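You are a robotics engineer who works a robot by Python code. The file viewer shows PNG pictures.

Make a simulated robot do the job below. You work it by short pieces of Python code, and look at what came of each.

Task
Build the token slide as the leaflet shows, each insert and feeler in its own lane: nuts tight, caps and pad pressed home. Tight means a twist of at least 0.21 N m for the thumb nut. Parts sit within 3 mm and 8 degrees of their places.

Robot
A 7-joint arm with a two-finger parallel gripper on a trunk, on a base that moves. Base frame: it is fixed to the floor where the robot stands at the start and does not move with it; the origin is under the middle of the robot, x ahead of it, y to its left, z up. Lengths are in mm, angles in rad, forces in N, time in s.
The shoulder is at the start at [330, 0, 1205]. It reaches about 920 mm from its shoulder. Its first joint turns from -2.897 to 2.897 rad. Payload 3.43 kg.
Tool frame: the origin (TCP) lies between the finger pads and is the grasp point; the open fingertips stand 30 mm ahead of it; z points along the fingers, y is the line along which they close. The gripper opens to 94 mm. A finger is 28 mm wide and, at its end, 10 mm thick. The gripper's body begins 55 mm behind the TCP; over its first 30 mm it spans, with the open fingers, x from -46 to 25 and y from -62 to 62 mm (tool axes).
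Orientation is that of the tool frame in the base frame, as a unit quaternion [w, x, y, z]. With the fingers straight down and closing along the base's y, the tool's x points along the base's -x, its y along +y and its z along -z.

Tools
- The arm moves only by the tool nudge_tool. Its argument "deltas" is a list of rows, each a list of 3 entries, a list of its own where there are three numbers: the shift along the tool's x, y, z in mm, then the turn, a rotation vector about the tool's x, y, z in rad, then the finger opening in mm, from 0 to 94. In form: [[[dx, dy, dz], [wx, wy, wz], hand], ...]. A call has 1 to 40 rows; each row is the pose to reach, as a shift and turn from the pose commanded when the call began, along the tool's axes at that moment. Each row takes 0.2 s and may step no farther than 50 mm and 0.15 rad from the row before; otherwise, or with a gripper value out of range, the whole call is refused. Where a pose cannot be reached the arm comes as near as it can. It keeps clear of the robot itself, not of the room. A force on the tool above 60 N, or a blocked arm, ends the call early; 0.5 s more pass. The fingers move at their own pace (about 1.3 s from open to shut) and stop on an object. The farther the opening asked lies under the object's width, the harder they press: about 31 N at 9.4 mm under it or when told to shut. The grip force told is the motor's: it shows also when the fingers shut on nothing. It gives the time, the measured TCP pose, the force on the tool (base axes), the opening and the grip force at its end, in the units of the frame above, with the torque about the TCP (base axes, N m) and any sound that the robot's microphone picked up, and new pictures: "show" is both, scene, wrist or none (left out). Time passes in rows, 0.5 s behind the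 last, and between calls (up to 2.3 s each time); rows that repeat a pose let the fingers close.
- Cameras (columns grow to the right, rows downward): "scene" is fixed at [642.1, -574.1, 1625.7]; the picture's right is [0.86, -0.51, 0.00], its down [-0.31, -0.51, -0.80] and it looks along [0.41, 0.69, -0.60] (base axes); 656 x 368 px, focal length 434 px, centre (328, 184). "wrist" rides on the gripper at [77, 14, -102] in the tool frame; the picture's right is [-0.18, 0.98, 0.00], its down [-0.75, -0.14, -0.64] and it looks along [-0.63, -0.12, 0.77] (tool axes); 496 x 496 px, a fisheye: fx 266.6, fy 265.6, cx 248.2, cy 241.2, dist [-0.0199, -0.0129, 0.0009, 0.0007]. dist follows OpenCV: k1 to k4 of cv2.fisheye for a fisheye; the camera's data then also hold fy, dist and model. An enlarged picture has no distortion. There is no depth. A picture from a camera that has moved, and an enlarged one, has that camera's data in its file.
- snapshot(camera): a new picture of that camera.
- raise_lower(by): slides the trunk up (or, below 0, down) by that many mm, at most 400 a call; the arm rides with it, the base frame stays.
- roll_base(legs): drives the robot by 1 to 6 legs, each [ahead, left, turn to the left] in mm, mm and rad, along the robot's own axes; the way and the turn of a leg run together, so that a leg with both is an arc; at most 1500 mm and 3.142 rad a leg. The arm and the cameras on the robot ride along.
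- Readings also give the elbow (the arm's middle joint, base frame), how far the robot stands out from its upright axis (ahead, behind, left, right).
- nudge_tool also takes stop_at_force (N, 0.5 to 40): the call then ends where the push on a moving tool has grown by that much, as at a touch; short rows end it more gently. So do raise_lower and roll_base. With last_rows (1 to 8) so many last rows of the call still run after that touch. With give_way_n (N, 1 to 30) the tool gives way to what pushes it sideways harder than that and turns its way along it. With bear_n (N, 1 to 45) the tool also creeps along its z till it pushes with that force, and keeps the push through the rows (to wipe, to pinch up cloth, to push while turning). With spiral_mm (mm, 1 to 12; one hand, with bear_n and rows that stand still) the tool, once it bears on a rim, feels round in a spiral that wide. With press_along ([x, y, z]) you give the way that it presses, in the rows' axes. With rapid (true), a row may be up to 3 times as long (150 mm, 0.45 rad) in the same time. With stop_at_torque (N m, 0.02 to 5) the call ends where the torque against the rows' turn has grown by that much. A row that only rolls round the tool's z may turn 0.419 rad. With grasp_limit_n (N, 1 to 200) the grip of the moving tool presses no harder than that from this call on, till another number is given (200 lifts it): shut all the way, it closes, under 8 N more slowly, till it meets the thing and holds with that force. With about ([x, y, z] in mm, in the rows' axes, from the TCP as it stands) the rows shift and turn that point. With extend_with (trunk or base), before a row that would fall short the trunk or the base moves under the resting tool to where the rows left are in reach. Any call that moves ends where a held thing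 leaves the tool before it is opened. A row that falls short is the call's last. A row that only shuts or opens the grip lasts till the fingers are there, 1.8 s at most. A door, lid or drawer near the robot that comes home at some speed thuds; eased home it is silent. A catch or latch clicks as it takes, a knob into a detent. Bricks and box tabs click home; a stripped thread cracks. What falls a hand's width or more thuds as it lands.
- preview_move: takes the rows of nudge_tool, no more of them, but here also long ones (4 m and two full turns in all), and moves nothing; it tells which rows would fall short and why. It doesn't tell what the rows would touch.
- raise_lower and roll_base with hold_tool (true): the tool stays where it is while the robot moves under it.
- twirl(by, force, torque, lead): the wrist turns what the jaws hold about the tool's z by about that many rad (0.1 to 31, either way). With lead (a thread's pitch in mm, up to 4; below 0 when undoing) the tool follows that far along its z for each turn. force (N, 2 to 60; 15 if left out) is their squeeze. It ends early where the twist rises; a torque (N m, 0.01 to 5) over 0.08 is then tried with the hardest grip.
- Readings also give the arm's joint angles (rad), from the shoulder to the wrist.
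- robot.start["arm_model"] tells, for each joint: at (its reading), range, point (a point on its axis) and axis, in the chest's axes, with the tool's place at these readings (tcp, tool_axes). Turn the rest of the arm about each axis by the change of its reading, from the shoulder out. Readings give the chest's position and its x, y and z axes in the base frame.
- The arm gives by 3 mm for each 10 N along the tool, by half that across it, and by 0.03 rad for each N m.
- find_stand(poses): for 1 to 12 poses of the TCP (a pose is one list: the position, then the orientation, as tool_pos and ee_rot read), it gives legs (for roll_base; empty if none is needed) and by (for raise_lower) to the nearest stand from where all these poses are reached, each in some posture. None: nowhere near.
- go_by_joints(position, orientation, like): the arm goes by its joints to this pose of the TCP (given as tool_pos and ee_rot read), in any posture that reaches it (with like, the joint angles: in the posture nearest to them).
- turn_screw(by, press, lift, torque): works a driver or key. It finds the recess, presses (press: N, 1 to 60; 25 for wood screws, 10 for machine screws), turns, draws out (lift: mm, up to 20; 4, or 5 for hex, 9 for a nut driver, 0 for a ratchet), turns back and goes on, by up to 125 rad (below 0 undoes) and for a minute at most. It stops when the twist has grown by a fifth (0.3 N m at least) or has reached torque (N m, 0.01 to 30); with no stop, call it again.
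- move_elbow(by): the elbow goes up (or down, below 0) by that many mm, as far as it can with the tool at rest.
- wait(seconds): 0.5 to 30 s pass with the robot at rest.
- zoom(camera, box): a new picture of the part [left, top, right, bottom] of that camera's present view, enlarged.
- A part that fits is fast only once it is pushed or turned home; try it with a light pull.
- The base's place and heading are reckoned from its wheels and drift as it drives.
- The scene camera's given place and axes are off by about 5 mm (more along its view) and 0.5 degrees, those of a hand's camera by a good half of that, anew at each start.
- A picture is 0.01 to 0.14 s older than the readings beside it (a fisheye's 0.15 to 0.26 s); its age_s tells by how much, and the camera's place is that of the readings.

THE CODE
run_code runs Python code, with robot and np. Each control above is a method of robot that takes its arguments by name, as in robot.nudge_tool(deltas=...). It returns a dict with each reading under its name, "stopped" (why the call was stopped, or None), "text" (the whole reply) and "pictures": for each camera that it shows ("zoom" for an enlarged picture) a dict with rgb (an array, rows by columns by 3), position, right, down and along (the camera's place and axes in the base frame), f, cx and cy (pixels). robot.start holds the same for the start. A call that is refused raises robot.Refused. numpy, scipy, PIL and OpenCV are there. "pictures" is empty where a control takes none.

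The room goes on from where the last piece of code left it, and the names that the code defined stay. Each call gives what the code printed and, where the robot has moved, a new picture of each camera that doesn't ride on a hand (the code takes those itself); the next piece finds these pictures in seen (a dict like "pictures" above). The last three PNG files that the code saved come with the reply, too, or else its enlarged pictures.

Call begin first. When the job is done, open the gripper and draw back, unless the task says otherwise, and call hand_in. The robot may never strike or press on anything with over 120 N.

Request:
begin()

```text
The code runs in /workdir/runs/start0.
time_s: 0.0
tool_pos: [622.9, -204.3, 1272.5]
ee_rot: [-0.001, -0.002, 1.0, 0.0]
contact_force: [0.5, 0.0, 0.2]
ft_torque: [-0.02, 0.02, 0.0]
finger_gap: 93.9
grasp_force: 0.0
joint angles: [-0.332, 1.834, 1.031, 1.808, -1.991, -2.005, -1.648]
elbow: [671.2, 83.2, 1319.5]
trunk travel left (down, up): [-400.0, 210.0]
robot x, y, heading: [-0.8, -4.1, -0.002]
stands out: [766.0, 450.0, 290.0, 290.0]
chest position: [330.1, -0.5, 1209.9]
chest axes: [[1.0, 0.0, -0.0002], [0.0, 1.0, 0.0], [0.0002, 0.0, 1.0]]
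at 0 s; pictures: scene
```

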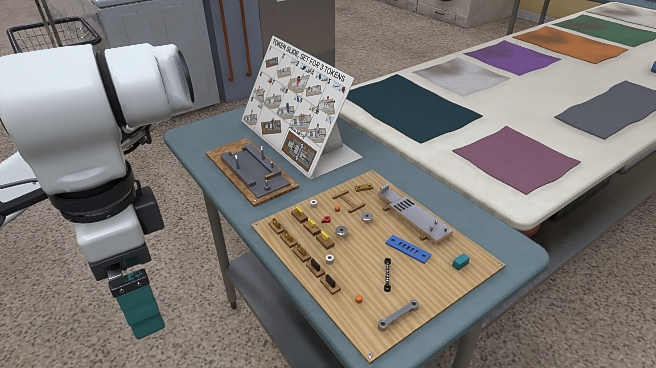

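```python
from PIL import Image
import json
print(robot.start.keys())
for k,v in robot.start.items():
    if k not in('pictures',): print(k, v)
def sv(p,name,scale=1):
    im=Image.fromarray(p['rgb'])
    if scale!=1: im=im.resize((int(im.width*scale),int(im.height*scale)),Image.LANCZOS)
    im.save(name)
r=robot.zoom(camera='scene',box=[235,30,365,185]); print(r['text']); sv(r['pictures']['zoom'],'a.png'); print(r['pictures']['zoom']['rgb'].shape)
r=robot.zoom(camera='scene',box=[250,165,510,365]);sv(r['pictures']['zoom'],'b.png')
r=robot.snapshot(camera='wrist');sv(r['pictures']['wrist'],'c.png'); print({k:v for k,v in r['pictures']['wrist'].items() if k!='rgb'})
```

```text
dict_keys(['stopped', 'text', 'time_s', 'tool_pos', 'ee_rot', 'contact_force', 'ft_torque', 'finger_gap', 'grasp_force', 'joint angles', 'elbow', 'trunk travel left (down, up)', 'robot x, y, heading', 'stands out', 'chest position', 'chest axes', 'pictures', 'arm_model'])
stopped None
text time_s: 0.0
tool_pos: [622.9, -204.3, 1272.5]
ee_rot: [-0.001, -0.002, 1.0, 0.0]
contact_force: [0.5, 0.0, 0.2]
ft_torque: [-0.02, 0.02, 0.0]
finger_gap: 93.9
grasp_force: 0.0
joint angles: [-0.332, 1.834, 1.031, 1.808, -1.991, -2.005, -1.648]
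elbow: [671.2, 83.2, 1319.5]
trunk travel left (down, up): [-400.0, 210.0]
robot x, y, heading: [-0.8, -4.1, -0.002]
stands out: [766.0, 450.0, 290.0, 290.0]
chest position: [330.1, -0.5, 1209.9]
chest axes: [[1.0, 0.0, -0.0002], [0.0, 1.0, 0.0], [0.0002, 0.0, 1.0]]
time_s 0.0
tool_pos [622.9, -204.3, 1272.5]
ee_rot [-0.001, -0.002, 1.0, 0.0]
contact_force [0.5, 0.0, 0.2]
ft_torque [-0.02, 0.02, 0.0]
finger_gap 93.9
grasp_force 0.0
joint angles [-0.332, 1.834, 1.031, 1.808, -1.991, -2.005, -1.648]
elbow [671.2, 83.2, 1319.5]
trunk travel left (down, up) [-400.0, 210.0]
robot x, y, heading [-0.8, -4.1, -0.002]
stands out [766.0, 450.0, 290.0, 290.0]
chest position [330.1, -0.5, 1209.9]
chest axes [[1.0, 0.0, -0.0002], [0.0, 1.0, 0.0], [0.0002, 0.0, 1.0]]
arm_model {'at': [-0.33091, 1.83364, 1.03097, 1.80886, -1.9909, -2.00556, -1.64742], 'range': [[-2.86234, 2.86234], [-1.15192, 2.16421], [-2.56563, 2.56563], [0.03491, 2.56563], [-2.86234, 2.86234], [-2.00713, 2.00713], [-3.00197, 3.00197]], 'point': [[-0.3, 0.0, 95.3], [-0.2, 0.0, -4.7], [101.4, 34.9, 24.2], [344.3, 84.3, 110.4], [371.8, -7.0, 168.6], [292.3, -204.6, 262.8], [292.3, -204.6, 192.8]], 'axis': [[0.0002, 0.0, -1.0], [0.325, -0.9457, 0.0001], [0.9132, 0.3138, 0.26], [0.378, -0.4137, -0.8282], [-0.0673, -0.9045, 0.4211], [-0.9972, 0.0743, 0.0002], [-0.0002, 0.0001, -1.0]], 'slides': [False, False, False, False, False, False, False], 'tcp': [292.3, -204.5, 57.8], 'tool_axes': [[-1.0, -0.0022, 0.0002], [-0.0022, 1.0, 0.0001], [-0.0002, 0.0001, -1.0]]}
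2.37 times; it has an f, cx and cy of its own
(368, 656, 3)
{'position': array([ 544.2, -190.1, 1374.9]), 'right': array([0.1823, 0.9832, 0.0023]), 'down': array([ 0.7544, -0.1414,  0.6411]), 'along': array([ 0.6307, -0.1151, -0.7675]), 'f': 266.6, 'cx': 248.2, 'cy': 241.2, 'fy': 265.6, 'dist': array([-0.0199, -0.0129,  0.0009,  0.0007]), 'model': 'fisheye', 'age_s': 0.22}
at 0 s; pictures: a.png, b.png, c.png
```

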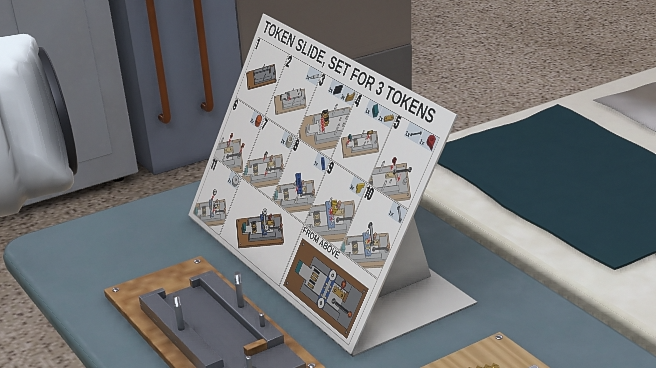

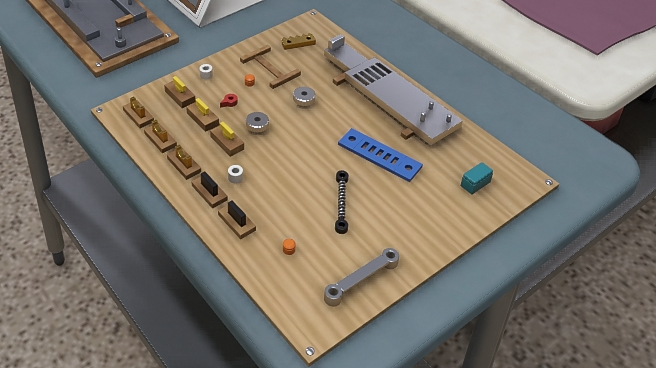

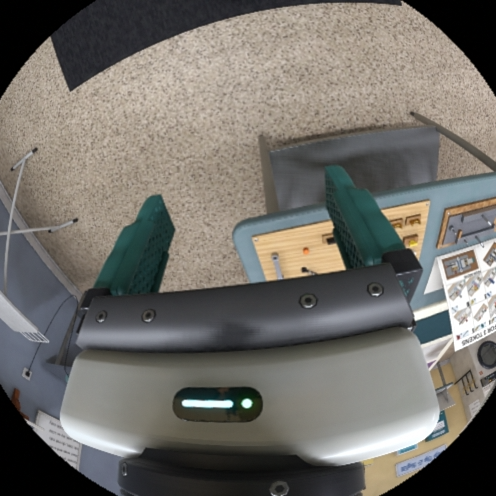

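```python
import cv2
from scipy.spatial.transform import Rotation as Ro
def ray(p,u,v):
    if p.get('model')=='fisheye':
        K=np.array([[p['f'],0,p['cx']],[0,p['fy'],p['cy']],[0,0,1]])
        x,y=cv2.fisheye.undistortPoints(np.array([[[u,v]]],float),K,np.array(p['dist'],float))[0,0]
    else:
        x=(u-p['cx'])/p['f'];y=(v-p['cy'])/p.get('fy',p['f'])
    d=x*np.array(p['right'])+y*np.array(p['down'])+np.array(p['along'])
    return np.array(p['position'],float),d/np.linalg.norm(d)
def onz(p,u,v,z):
    o,d=ray(p,u,v); return o+d*(z-o[2])/d[2]
def proj(p,P):
    P=np.atleast_2d(np.array(P,float))-np.array(p['position'])
    c=np.stack([P@p['right'],P@p['down'],P@p['along']],1)
    if p.get('model')=='fisheye':
        r=np.hypot(c[:,0],c[:,1]);th=np.arctan2(r,c[:,2]);k=p['dist']
        td=th*(1+k[0]*th**2+k[1]*th**4+k[2]*th**6+k[3]*th**8)
        s=td/np.maximum(r,1e-9)
        return np.stack([p['f']*s*c[:,0]+p['cx'],p['fy']*s*c[:,1]+p['cy']],1)
    return np.stack([p['f']*c[:,0]/c[:,2]+p['cx'],p.get('fy',p['f'])*c[:,1]/c[:,2]+p['cy']],1)
def tri(obs):
    A=np.zeros((3,3));b=np.zeros(3);rs=[]
    for p,u,v in obs:
        o,d=ray(p,u,v);M=np.eye(3)-np.outer(d,d);A+=M;b+=M@o;rs.append((o,M))
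    X=np.linalg.solve(A,b)
    return X,[round(float(np.linalg.norm(M@(X-o))),2) for o,M in rs]
np.set_printoptions(precision=2,suppress=True,linewidth=160)
S0=robot.snapshot(camera='scene')['pictures']['scene']
W0=r['pictures']['wrist']
print({k:v for k,v in S0.items() if k!='rgb'})
print(tri([(S0,370,357),(W0,256,239)]))
print(tri([(S0,254,226),(W0,427,204)]))
z=robot.zoom(camera='wrist',box=[330,150,496,360]);sv(z['pictures']['zoom'],'a.png');print(z['pictures']['zoom']['rgb'].shape)
```

```text
{'position': array([ 642.1, -574.1, 1625.7]), 'right': array([ 0.86, -0.51,  0.  ]), 'down': array([-0.31, -0.51, -0.8 ]), 'along': array([ 0.41,  0.69, -0.6 ]), 'f': 434.5, 'cx': 328.0, 'cy': 184.0, 'age_s': 0.087}
(array([ 929.08, -239.93,  907.8 ]), [3.75, 3.75])
(array([889.81, 186.78, 911.91]), [1.17, 1.17])
(496, 496, 3)
at 0 s; pictures: a.png
```

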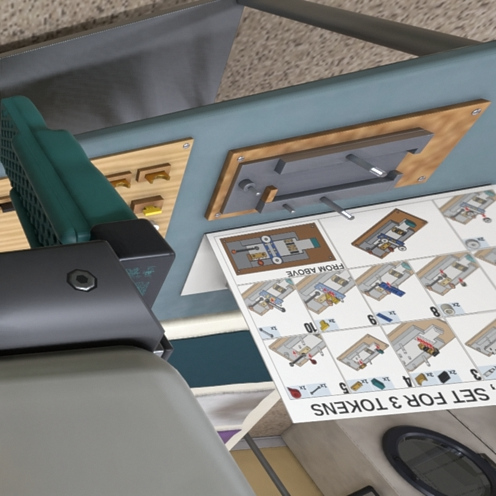

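```python
for n,(u,v) in dict(b1=(370,357),b2=(254,226),b3=(503,266),b4=(372,170),base1=(207,152),base2=(246,139),base3=(299,185),base4=(254,206),leafL=(242,120),leafR=(311,179),t1=(165,135),t2=(549,260),t3=(360,368)).items():
    print(n,onz(S0,u,v,908))
print(np.array(S0['right'])*1000,np.array(S0['along'])*1000)
```

```text
b1 [ 932.41 -237.26  908.  ]
b2 [891.9  192.55 908.  ]
b3 [1309.72 -209.7   908.  ]
b4 [1277.4   238.34  908.  ]
base1 [901.55 575.49 908.  ]
base2 [1033.13  585.93  908.  ]
base3 [1063.83  282.99  908.  ]
base4 [922.19 263.13 908.  ]
leafL [1069.83  710.57  908.  ]
leafR [1105.64  290.38  908.  ]
t1 [817.85 744.37 908.  ]
t2 [1411.85 -250.21  908.  ]
t3 [ 905.08 -245.42  908.  ]
[ 857.4 -514.7    0. ] [ 411.7  685.8 -600.2]
at 0 s; pictures: none, as the robot has not moved
```

```python
for n,(u,v) in dict(slide=(415,212),pad=(461,261),link=(398,315),spring=(388,275),blue=(408,248),rack=(364,187),ins1=(277,225),ins5=(331,281),cap=(358,299),nut=(341,231),nut2=(367,217)).items():
    print(n,onz(S0,u,v,915))
print('leg',onz(S0,233,305,0))
Z=z['pictures']['zoom']
print(tri([(S0,353,78),(Z,294,422)]), tri([(S0,311,179),(Z,205,233)]))
dq=[0,0,1,0]
poses=[[[1240,-150,930],dq],[[1200,30,930],dq],[[1180,200,930],dq],[[960,-150,930],dq],[[940,150,930],dq],[[980,300,940],dq],[[970,550,940],dq],[[970,430,1100],dq]]
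r=robot.find_stand(poses=poses);print(r['text'])
r=robot.zoom(camera='scene',box=[0,0,330,368]);sv(r['pictures']['zoom'],'a.png')
```

```text
slide [1256.55   25.2   915.  ]
pad [1235.43 -155.44  915.  ]
link [1027.89 -195.89  915.  ]
spring [1072.94 -104.79  915.  ]
blue [1160.83  -64.11  915.  ]
rack [1206.    176.35  915.  ]
ins1 [938.63 159.72 915.  ]
ins5 [960.29 -56.31 915.  ]
cap [ 982.74 -124.1   915.  ]
nut [1060.15   62.11  915.  ]
nut2 [1142.32   71.62  915.  ]
leg [915.14 719.91   0.  ]
(array([1245.23,  302.24, 1167.08]), [4.04, 4.04]) (array([1111.94,  301.43,  893.79]), [3.97, 3.97])
Traceback (most recent call last):
  File "code4", line 9, in <module>
    r=robot.find_stand(poses=poses);print(r['text'])
Refused: a pose must be a list of 7 entries
at 0 s; pictures: none, as the robot has not moved
```

```python
r=robot.find_stand(poses=[p[0]+p[1] for p in poses]);print(r['text'])
r=robot.zoom(camera='scene',box=[0,0,330,368]);sv(r['pictures']['zoom'],'a.png')
```

```text
legs: [[375.0, 75.0, 0.0]]
by: 0.0
at 0 s; pictures: scene, a.png
```

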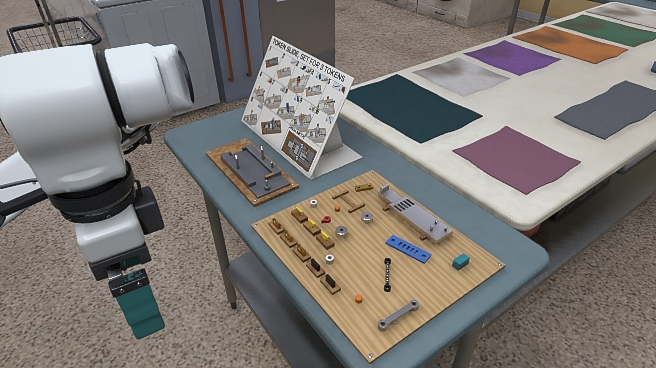

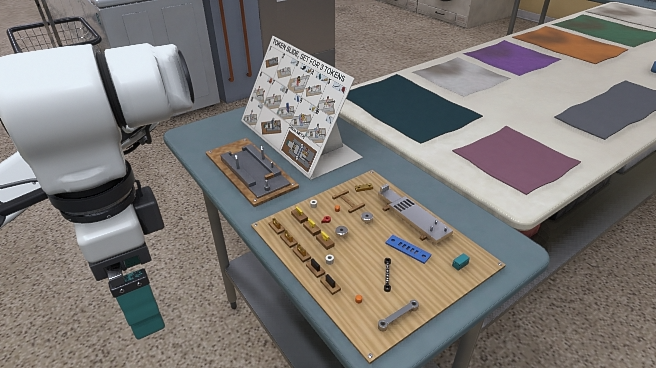

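```python
import time
r=robot.roll_base(legs=[[330,110,0]]);print(r['text'])
```

```text
time_s: 3.4
tool_pos: [947.4, -85.6, 1270.3]
ee_rot: [-0.001, -0.006, 1.0, -0.001]
contact_force: [1.0, -0.3, 0.6]
ft_torque: [0.0, 0.03, -0.02]
finger_gap: 93.9
grasp_force: 0.0
joint angles: [-0.325, 1.864, 1.007, 1.834, -2.028, -2.005, -1.696]
elbow: [986.8, 196.0, 1333.8]
trunk travel left (down, up): [-400.0, 210.0]
robot x, y, heading: [321.1, 111.9, 0.013]
stands out: [776.0, 431.0, 333.0, 329.0]
chest position: [666.9, 114.6, 1202.1]
chest axes: [[0.9998, 0.0109, -0.0153], [-0.0109, 0.9999, 0.0], [0.0153, 0.0002, 0.9999]]
at 3 s; pictures: scene
```

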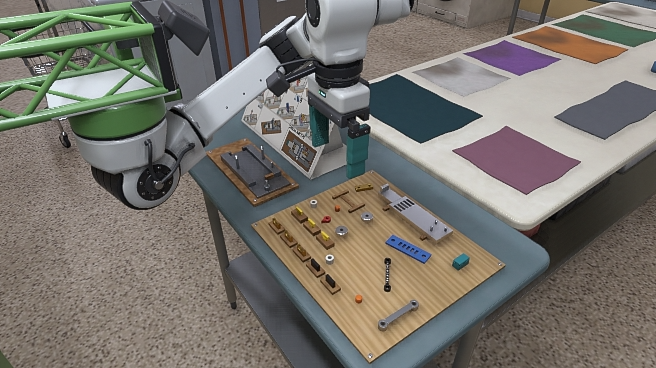

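```python
from scipy.optimize import least_squares
AM=robot.start['arm_model']
Q0=np.array(AM['at']);QR=np.array(AM['range']);PT=np.array(AM['point']);AX=np.array(AM['axis']);AX=AX/np.linalg.norm(AX,axis=1)[:,None]
TA=np.array(AM['tool_axes']).T
def fkc(q):
    R=np.eye(3);t=np.zeros(3);pts=[]
    for i in range(7):
        pts.append(R@PT[i]+t)
        Ri=Ro.from_rotvec(AX[i]*(q[i]-Q0[i])).as_matrix()
        t=t+R@(PT[i]-Ri@PT[i]);R=R@Ri
    return R@np.array(AM['tcp'])+t,R@TA,np.array(pts)
ST={}
def upd(r):
    if 'tool_pos' in r:
        ST.update({k:v for k,v in r.items() if k!='pictures'})
    return r
def q2R(q): return Ro.from_quat([q[1],q[2],q[3],q[0]]).as_matrix()
def R2q(R):
    x,y,z,w=Ro.from_matrix(R).as_quat();return [float(w),float(x),float(y),float(z)]
def fk(q,dz=0):
    p,R,pts=fkc(q);C=np.array(ST['chest axes']).T;c=np.array(ST['chest position'])+[0,0,dz]
    return C@p+c,C@R,pts@C.T+c
r=upd(robot.wait(seconds=2));print(r['text'])
print(fk(r['joint angles']))
print(fkc(np.zeros(7)))
print(r['tool_pos'],r['ee_rot'])
```

```text
time_s: 5.4
tool_pos: [945.7, -85.7, 1270.2]
ee_rot: [-0.002, -0.007, 1.0, 0.0]
contact_force: [0.4, 0.3, 0.9]
mean force: [0.09, -0.21, -0.02]
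ft_torque: [-0.01, -0.02, 0.01]
finger_gap: 93.9
grasp_force: 0.1
joint angles: [-0.326, 1.862, 1.007, 1.838, -2.028, -2.004, -1.698]
elbow: [990.5, 200.3, 1330.6]
trunk travel left (down, up): [-400.0, 210.0]
robot x, y, heading: [320.7, 111.8, 0.013]
stands out: [776.0, 431.0, 333.0, 329.0]
chest position: [666.4, 114.4, 1202.1]
chest axes: [[0.9998, 0.0109, -0.0152], [-0.0109, 0.9999, 0.0], [0.0152, 0.0002, 0.9999]]
(array([ 944.21,  -86.08, 1266.17]), array([[-1.  , -0.01, -0.  ],
       [-0.01,  1.  ,  0.  ],
       [ 0.  ,  0.  , -1.  ]]), array([[ 667.55,  114.42, 1297.4 ],
       [ 666.13,  114.4 , 1197.4 ],
       [ 767.17,  149.62, 1227.8 ],
       [1008.4 ,  200.03, 1318.01],
       [1031.83,  108.19, 1377.13],
       [ 944.69,  -86.22, 1471.17],
       [ 944.52,  -86.21, 1401.17]]))
(array([   0.05,  -64.56, -909.66]), array([[-1., -0.,  0.],
       [-0.,  1., -0.],
       [-0., -0., -1.]]), array([[  -0.3 ,    0.  ,   95.3 ],
       [  -0.2 ,   -0.03,   -4.7 ],
       [  -0.21,   -0.05, -115.95],
       [  37.42,   -0.04, -375.67],
       [  -0.03,   -0.02, -480.91],
       [  -0.02,  -64.65, -704.66],
       [  -0.  ,  -64.64, -774.66]]))
[945.7, -85.7, 1270.2] [-0.002, -0.007, 1.0, 0.0]
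at 5 s; pictures: scene
```

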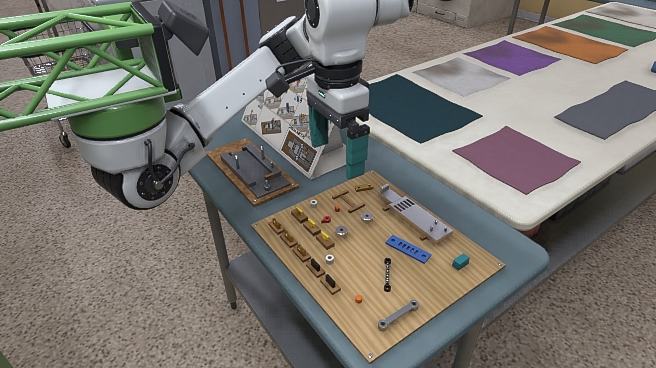

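```python
def cur(): return np.array(ST['tool_pos'],float),q2R(ST['ee_rot'])
def Rd(yaw=0.,tilt=0.,roll=0.):
    # tool down; yaw about base z; tilt: fingers lean toward (yawed) +X ; roll about yawed X
    return Ro.from_euler('z',yaw).as_matrix()@Ro.from_euler('x',roll).as_matrix()@Ro.from_euler('y',-tilt).as_matrix()@np.diag([-1.,1,-1])
GAP=[94.]
def rows_to(p,R=None,g=None,step=40,astep=0.12,nmin=1,frm=None):
    p0,R0=cur() if frm is None else frm
    if R is None:R=R0
    g=GAP[0] if g is None else g
    d=R0.T@(np.array(p,float)-p0);w=Ro.from_matrix(R0.T@R).as_rotvec()
    n=int(max(nmin,np.ceil(np.linalg.norm(d)/step),np.ceil(np.linalg.norm(w)/astep)))
    return [[(d*i/n).tolist(),(w*i/n).tolist(),float(g)] for i in range(1,n+1)]
def brief(r):
    return f"t={r['time_s']} p={r['tool_pos']} q={r['ee_rot']} F={r.get('mean force',r['contact_force'])} T={r['ft_torque']} gap={r['finger_gap']} gf={r['grasp_force']} stop={r['stopped']} j={r['joint angles']}"
def prev(p,R=None):
    print(robot.preview_move(deltas=rows_to(p,R))['text'])
r=upd(robot.raise_lower(by=190,hold_tool=True));print(r['text'])
HD=0.094
prev([1000,460,1240],Rd(HD,np.radians(55)))
```

```text
time_s: 8.7
tool_pos: [946.0, -84.8, 1269.2]
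ee_rot: [-0.001, -0.007, 1.0, 0.0]
contact_force: [-0.4, -0.3, 0.5]
ft_torque: [0.0, 0.06, -0.01]
finger_gap: 93.9
grasp_force: 0.1
joint angles: [-0.384, 1.559, 1.297, 2.122, -1.693, -1.813, -1.751]
elbow: [1005.9, 224.8, 1400.7]
trunk travel left (down, up): [-590.0, 20.0]
robot x, y, heading: [320.7, 111.8, 0.013]
stands out: [779.0, 428.0, 333.0, 329.0]
chest position: [669.7, 115.7, 1389.4]
chest axes: [[0.9998, 0.0109, -0.0153], [-0.0109, 0.9999, 0.0], [0.0153, 0.0002, 0.9999]]
every row is in reach
at 9 s; pictures: scene
```

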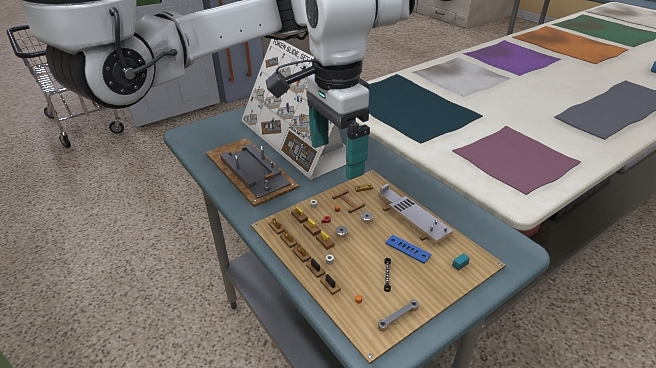

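```python
def move(p,R=None,g=None,step=40,astep=0.12,nmin=1,hold=0,v=True,**kw):
    if g is not None: GAP[0]=float(g)
    rows=rows_to(p,R,g,step,astep,nmin)
    assert len(rows)+hold<=40,len(rows)
    rows+= [rows[-1]]*hold
    r=upd(robot.nudge_tool(deltas=rows,**kw))
    if v or r['stopped']: print(brief(r))
    return r
def snap(name=None,scale=2,rot=False):
    p=robot.snapshot(camera='wrist')['pictures']['wrist']
    if name:
        im=Image.fromarray(p['rgb']).resize((496*scale,496*scale),Image.LANCZOS)
        if rot: im=im.rotate(180)
        im.save(name)
    return p
move([1030,200,1250],Rd(HD,0.3))
move([1000,460,1240],Rd(HD,np.radians(55)),hold=2)
print(ST['elbow'])
W=snap('a.png')
```

```text
t=11.4 p=[1027.2, 199.2, 1252.1] q=[0.15, -0.045, 0.988, 0.01] F=[0.1, -0.3, 0.4] T=[-0.01, -0.02, 0.03] gap=93.9 gf=0.1 stop=None j=[-1.283, 1.403, 1.213, 2.25, -1.384, -1.784, -0.953]
t=14.2 p=[999.8, 459.5, 1240.1] q=[0.461, -0.044, 0.886, 0.021] F=[-0.36, 0.38, 0.36] T=[0.0, 0.01, 0.0] gap=93.9 gf=0.0 stop=None j=[-2.066, 0.993, 1.23, 2.073, -1.276, -1.133, 0.115]
[523.9, 408.9, 1200.4]
at 14 s; pictures: scene, a.png
```

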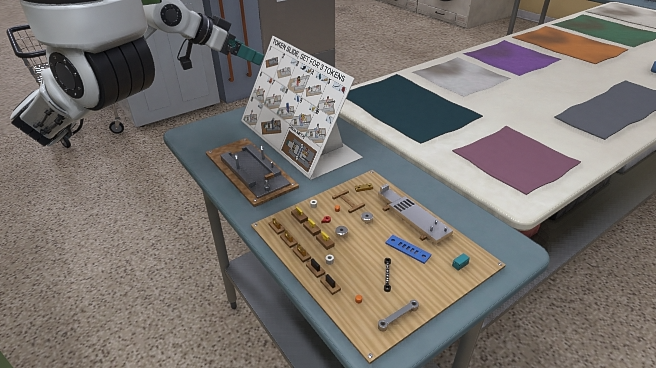

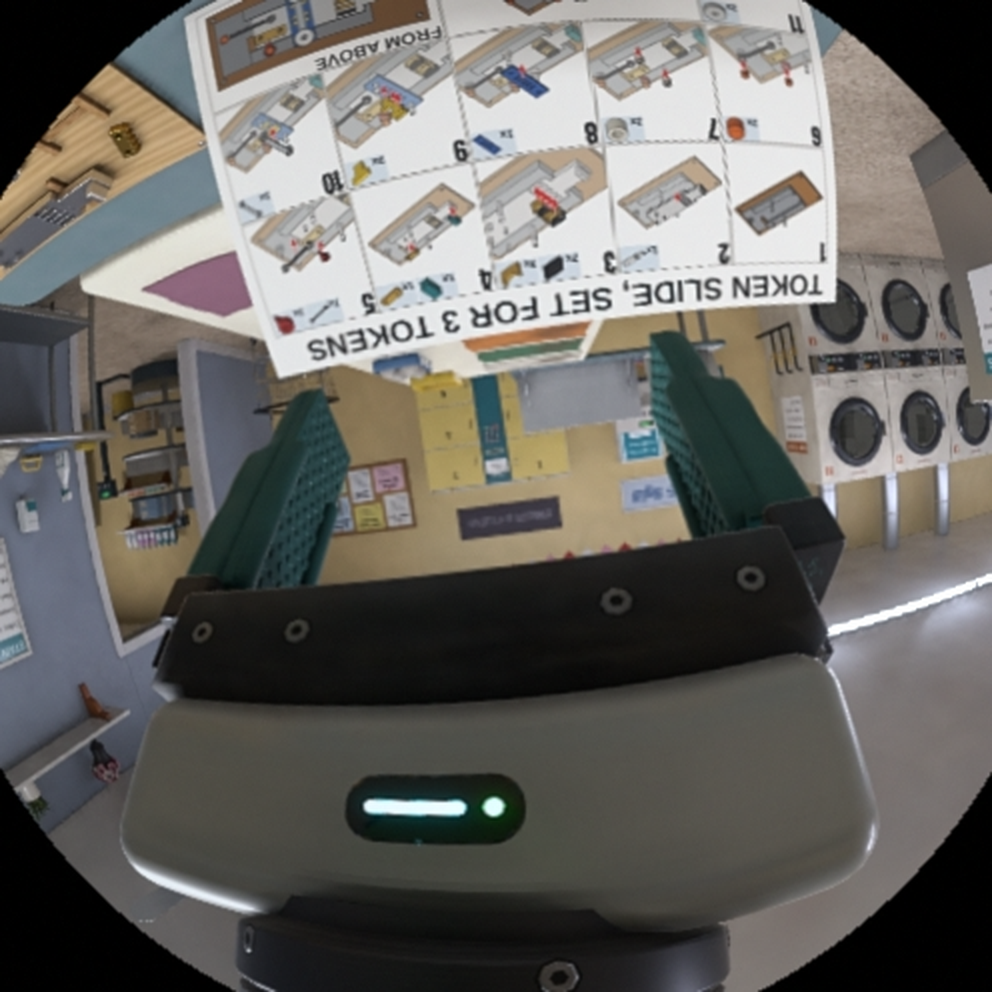

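```python
move([1020,470,1160],Rd(HD,np.radians(55)),hold=2)
print(ST['elbow'])
W=snap('a.png')
```

```text
t=15.3 p=[1021.3, 471.9, 1158.3] q=[0.462, -0.044, 0.885, 0.021] F=[0.08, 0.05, -0.29] T=[-0.05, 0.0, 0.02] gap=93.9 gf=0.1 stop=None j=[-2.087, 0.869, 1.37, 1.958, -1.189, -1.016, 0.265]
[535.2, 380.1, 1162.0]
at 15 s; pictures: scene, a.png
```

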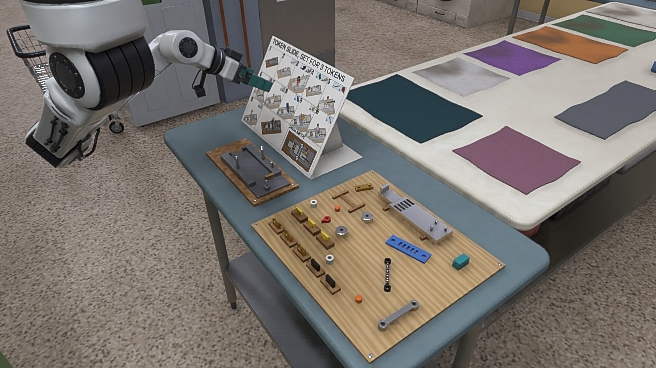

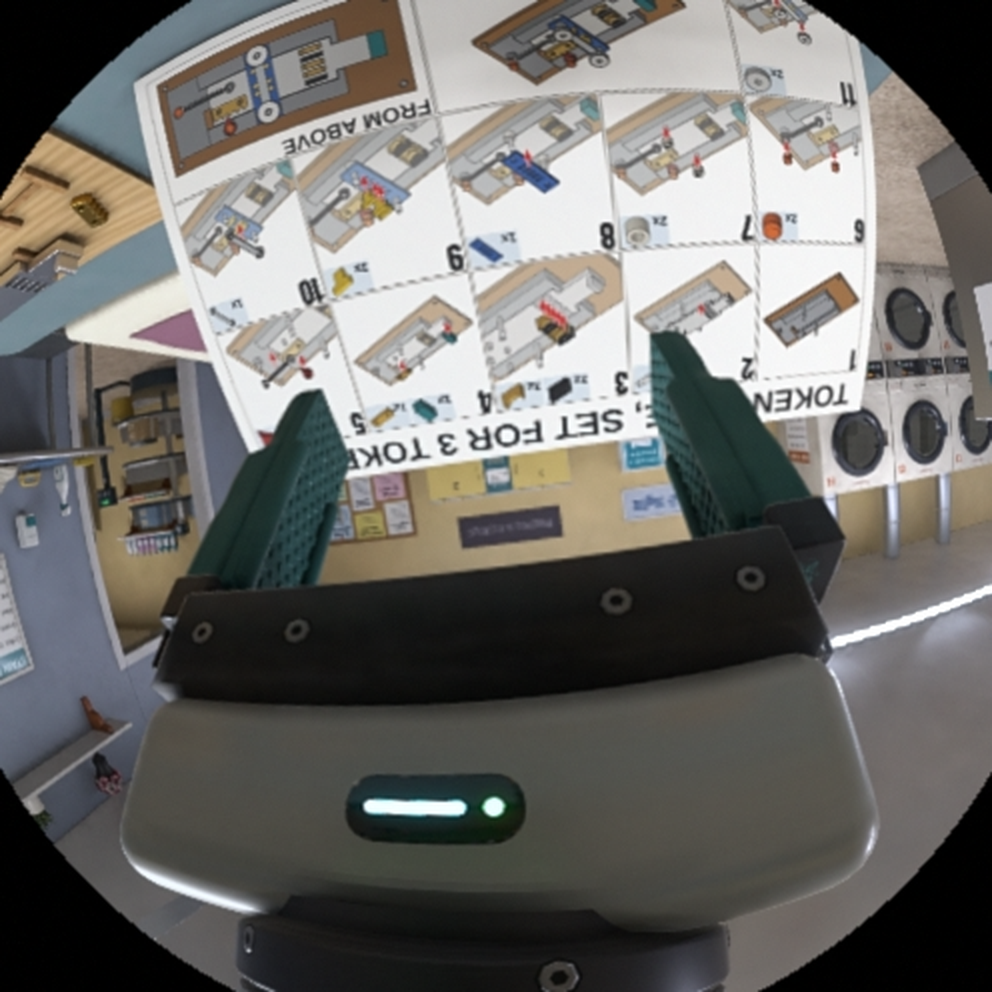

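```python
def zoombox(u,v,s=83):
    u=float(np.clip(u,s/2,496-s/2));v=float(np.clip(v,s/2,496-s/2))
    return robot.zoom(camera='wrist',box=[u-s/2,v-s/2,u+s/2,v+s/2])['pictures']['zoom']
def zoomat(W,P,s=83):
    u,v=proj(W,P)[0];return zoombox(u,v,s)
def ortho(pics,o,ex,ey,w,h,res):
    # image right=ex, image down=ey, centred on o ; w,h mm ; res px/mm
    nx,ny=int(w*res),int(h*res)
    a,b=np.meshgrid((np.arange(nx)+.5)/res-w/2,(np.arange(ny)+.5)/res-h/2)
    P=np.array(o,float)+a.reshape(-1,1)*np.array(ex)+b.reshape(-1,1)*np.array(ey)
    out=np.zeros((ny,nx,3),np.uint8);best=np.full((ny,nx),-1.)
    for p in pics:
        uv=proj(p,P).reshape(ny,nx,2).astype(np.float32);H,Wd=p['rgb'].shape[:2]
        m=np.minimum(np.minimum(uv[...,0],Wd-1-uv[...,0]),np.minimum(uv[...,1],H-1-uv[...,1]))
        im=cv2.remap(p['rgb'],uv[...,0]-0.5,uv[...,1]-0.5,cv2.INTER_CUBIC)
        k=(m>best)&(m>=0);out[k]=im[k];best[k]=m[k]
    return out
def tiles(W,o,ex,ey,w,h,s=83):
    P=[np.array(o)+a*np.array(ex)+b*np.array(ey) for a in np.linspace(-w/2,w/2,9) for b in np.linspace(-h/2,h/2,9)]
    uv=np.clip(proj(W,P),0,496);lo=uv.min(0);hi=uv.max(0)
    ps=[];st=s*0.8
    nu=max(1,int(np.ceil((hi[0]-lo[0])/st)));nv=max(1,int(np.ceil((hi[1]-lo[1])/st)))
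    for i in range(nu):
        for j in range(nv):
            ps.append(zoombox(lo[0]+(hi[0]-lo[0])*(i+.5)/nu,lo[1]+(hi[1]-lo[1])*(j+.5)/nv,s))
    return ps
print(tri([(S0,353,78),(W,128,228)]),tri([(S0,311,179),(W,68,41)]),tri([(S0,273,36),(W,430,205)]))
Lex=np.array([np.sin(HD),-np.cos(HD),0]);Lup=np.array([np.cos(HD)*.447,np.sin(HD)*.447,.894])
Lc=np.array([1177,300,1032])-210*Lex
t0=time.time()
LT=tiles(W,Lc,Lex,-Lup,440,320);print(len(LT),time.time()-t0,{k:v for k,v in LT[0].items() if k!='rgb'})
Image.fromarray(ortho(LT,Lc,Lex,-Lup,460,340,3.4)).save('a.png')
print(robot.wait(seconds=.5)['time_s'])
```

```text
(array([1244.97,  303.97, 1152.72]), [16.45, 16.45]) (array([1100.53,  290.51,  903.51]), [6.76, 6.76]) (array([1218.35,  735.08, 1163.96]), [1.62, 1.62])
24 19.202890396118164 {'position': array([ 892.8,  472.3, 1152.9]), 'right': array([0.01, 0.99, 0.15]), 'down': array([-0.08, -0.15,  0.99]), 'along': array([ 1.  , -0.02,  0.08]), 'f': 300.4, 'cx': 644.1, 'cy': 644.1, 'age_s': 0.231}
15.8
at 16 s; pictures: scene, a.png
```

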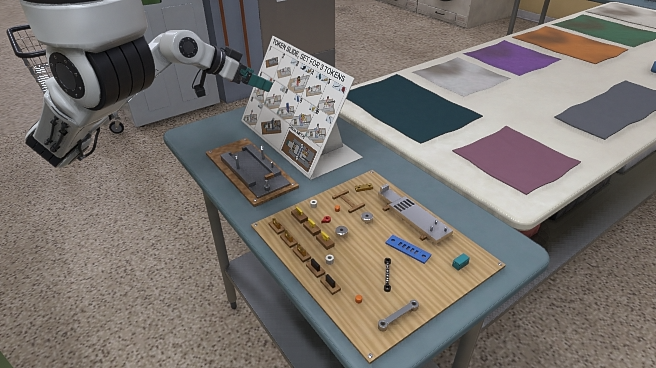

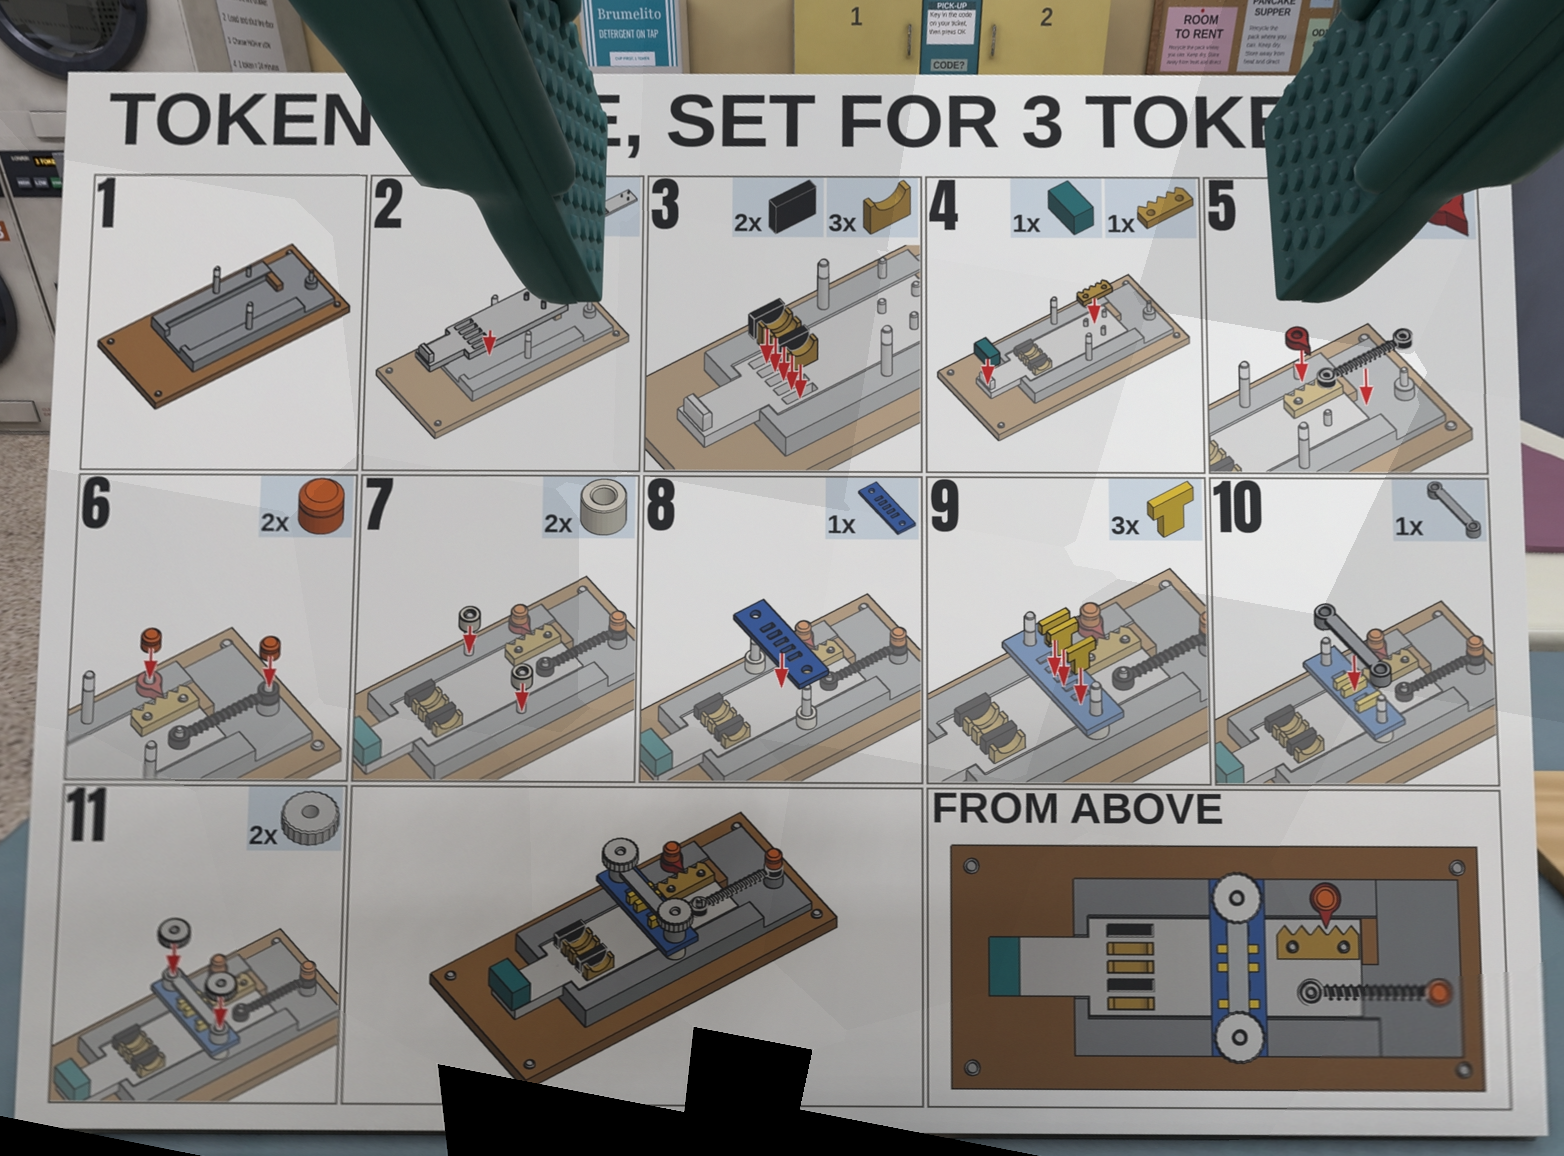

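```python
def lp(u,v): return Lc+(u/3.4-230)*Lex-(v/3.4-170)*Lup
T2=tiles(W,lp(1215,950),Lex,-Lup,170,95,s=60)
Image.fromarray(ortho(T2,lp(1215,950),Lex,-Lup,175,100,8)).save('a.png')
Image.fromarray(ortho(LT,lp(1070,630),Lex,-Lup,260,95,6)).save('b.png')
move([1030,470,1215],Rd(HD,np.radians(55)),hold=2)
W=snap()
T3=tiles(W,lp(930,320),Lex,-Lup,340,95,s=70)
o1=ortho(T3,lp(645,320),Lex,-Lup,175,95,8);o2=ortho(T3,lp(1210,320),Lex,-Lup,175,95,8)
Image.fromarray(np.vstack([o1,o2])).save('c.png')
```

```text
t=17.3 p=[1027.7, 469.1, 1215.8] q=[0.461, -0.039, 0.887, 0.02] F=[-0.26, -0.01, 0.05] T=[0.01, 0.0, -0.01] gap=93.9 gf=0.2 stop=None j=[-2.002, 0.977, 1.26, 1.984, -1.236, -1.082, 0.154]
at 17 s; pictures: scene, a.png, b.png, c.png
```

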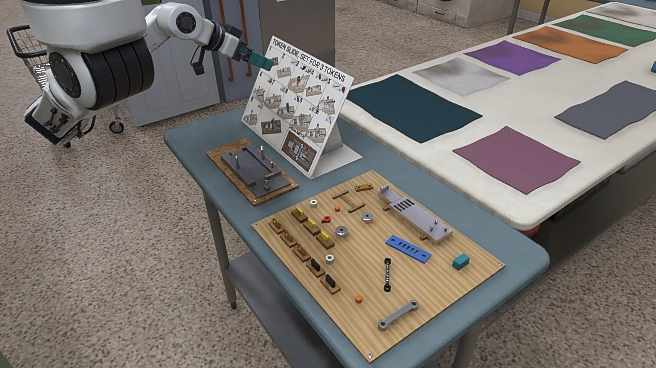

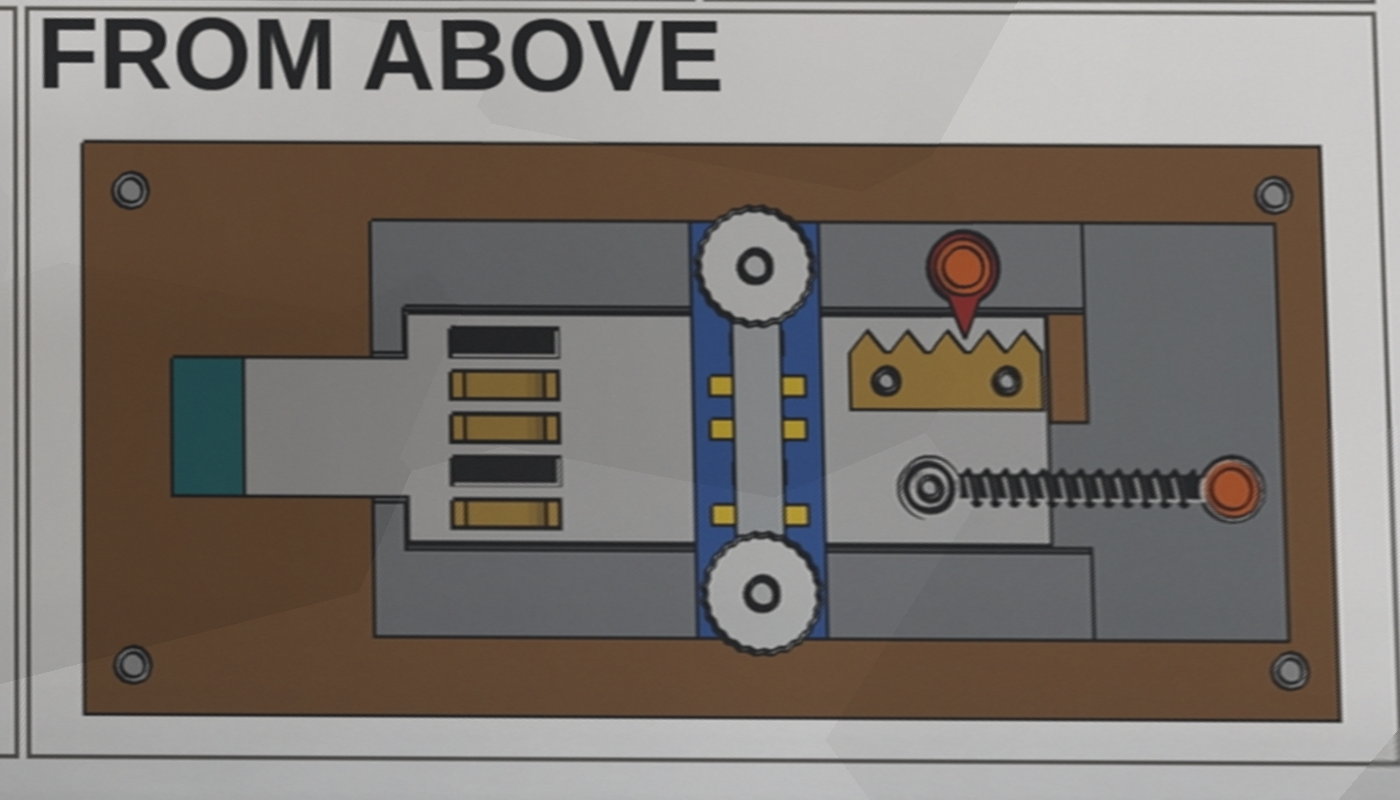

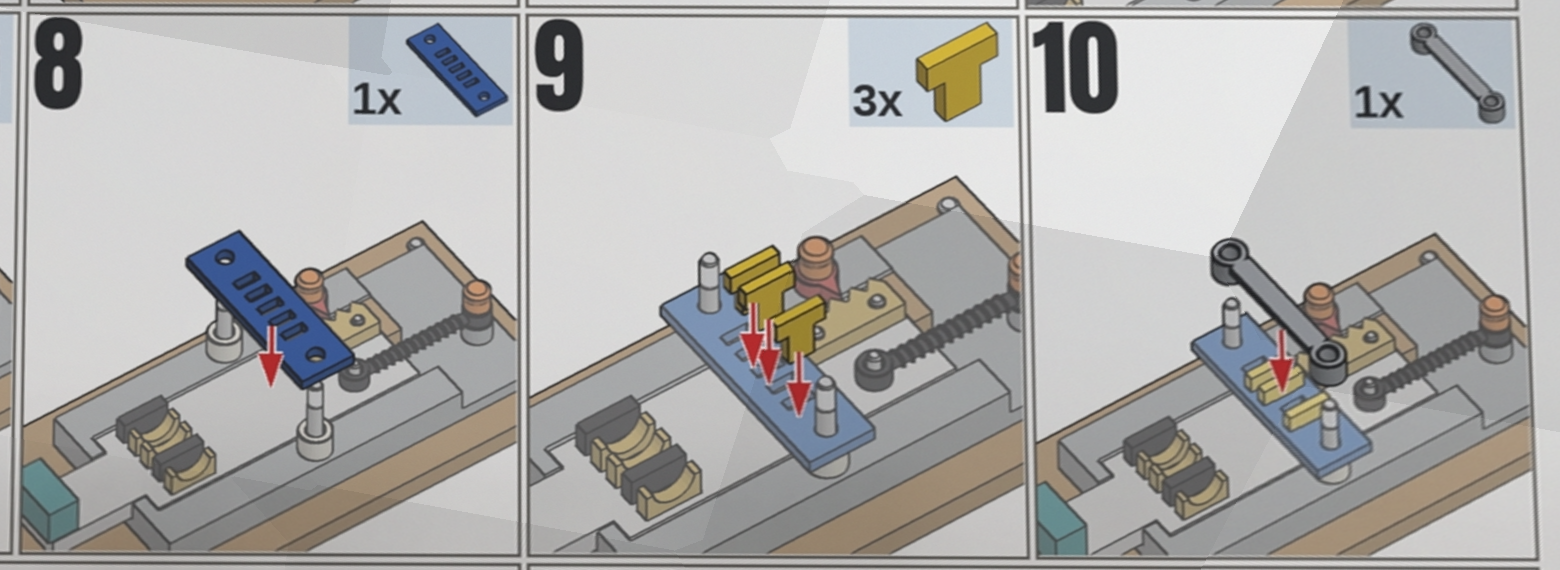

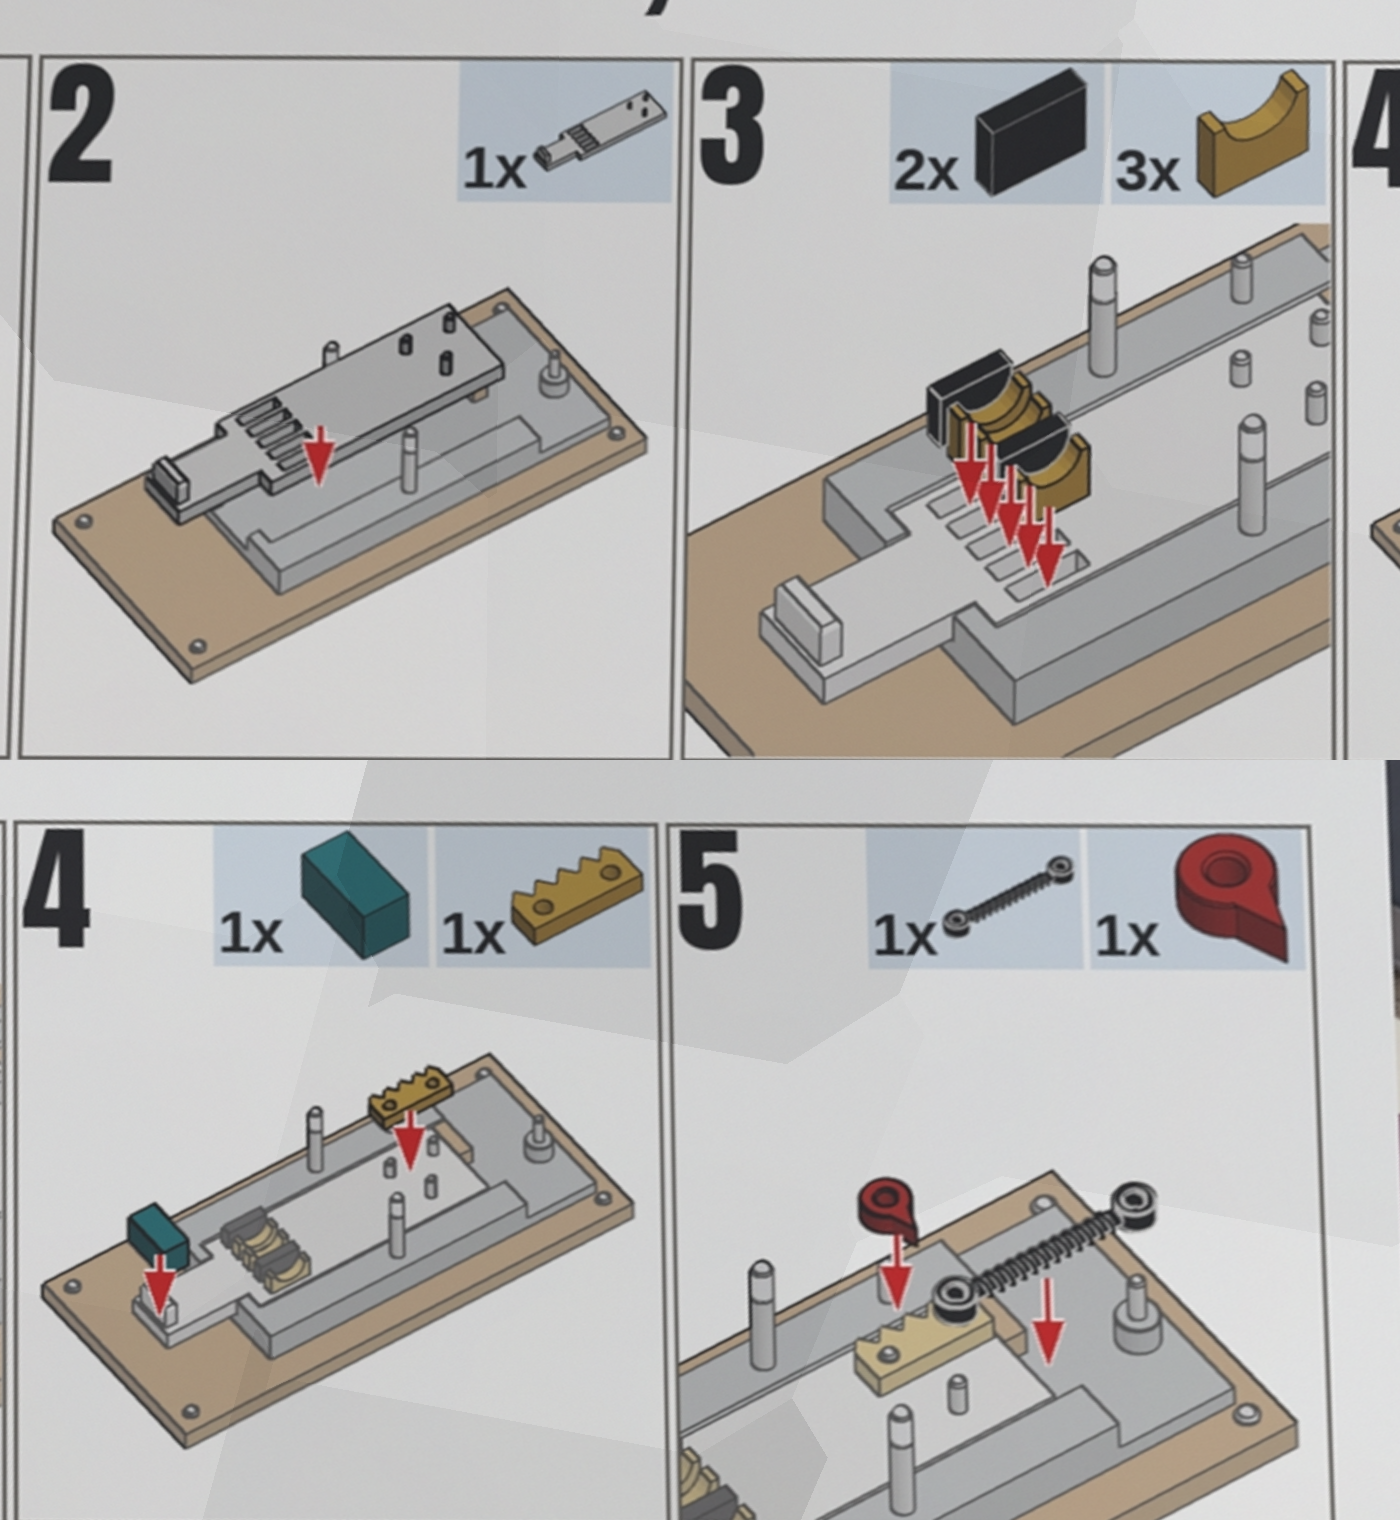

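```python
move([1010,430,1090],Rd(HD,0),hold=3)
print(ST['elbow'])
W=snap('a.png')
ez=np.array([0,0,1.]);EX=np.array([np.cos(HD),np.sin(HD),0]);EY=np.array([-np.sin(HD),np.cos(HD),0])
T=tiles(W,[980,430,920],-EY,-EX,330,160,s=70)
Image.fromarray(ortho(T,[980,430,920],-EY,-EX,360,190,4)).save('b.png')
print(len(T))
```

```text
t=19.8 p=[1011.1, 429.3, 1088.4] q=[0.001, -0.047, 0.999, 0.003] F=[0.09, 0.0, -0.24] T=[0.01, -0.02, 0.0] gap=93.9 gf=0.1 stop=None j=[-1.621, 1.243, 1.496, 1.7, -1.246, -1.667, -0.127]
[665.5, 468.1, 1278.9]
24
at 20 s; pictures: scene, a.png, b.png
```

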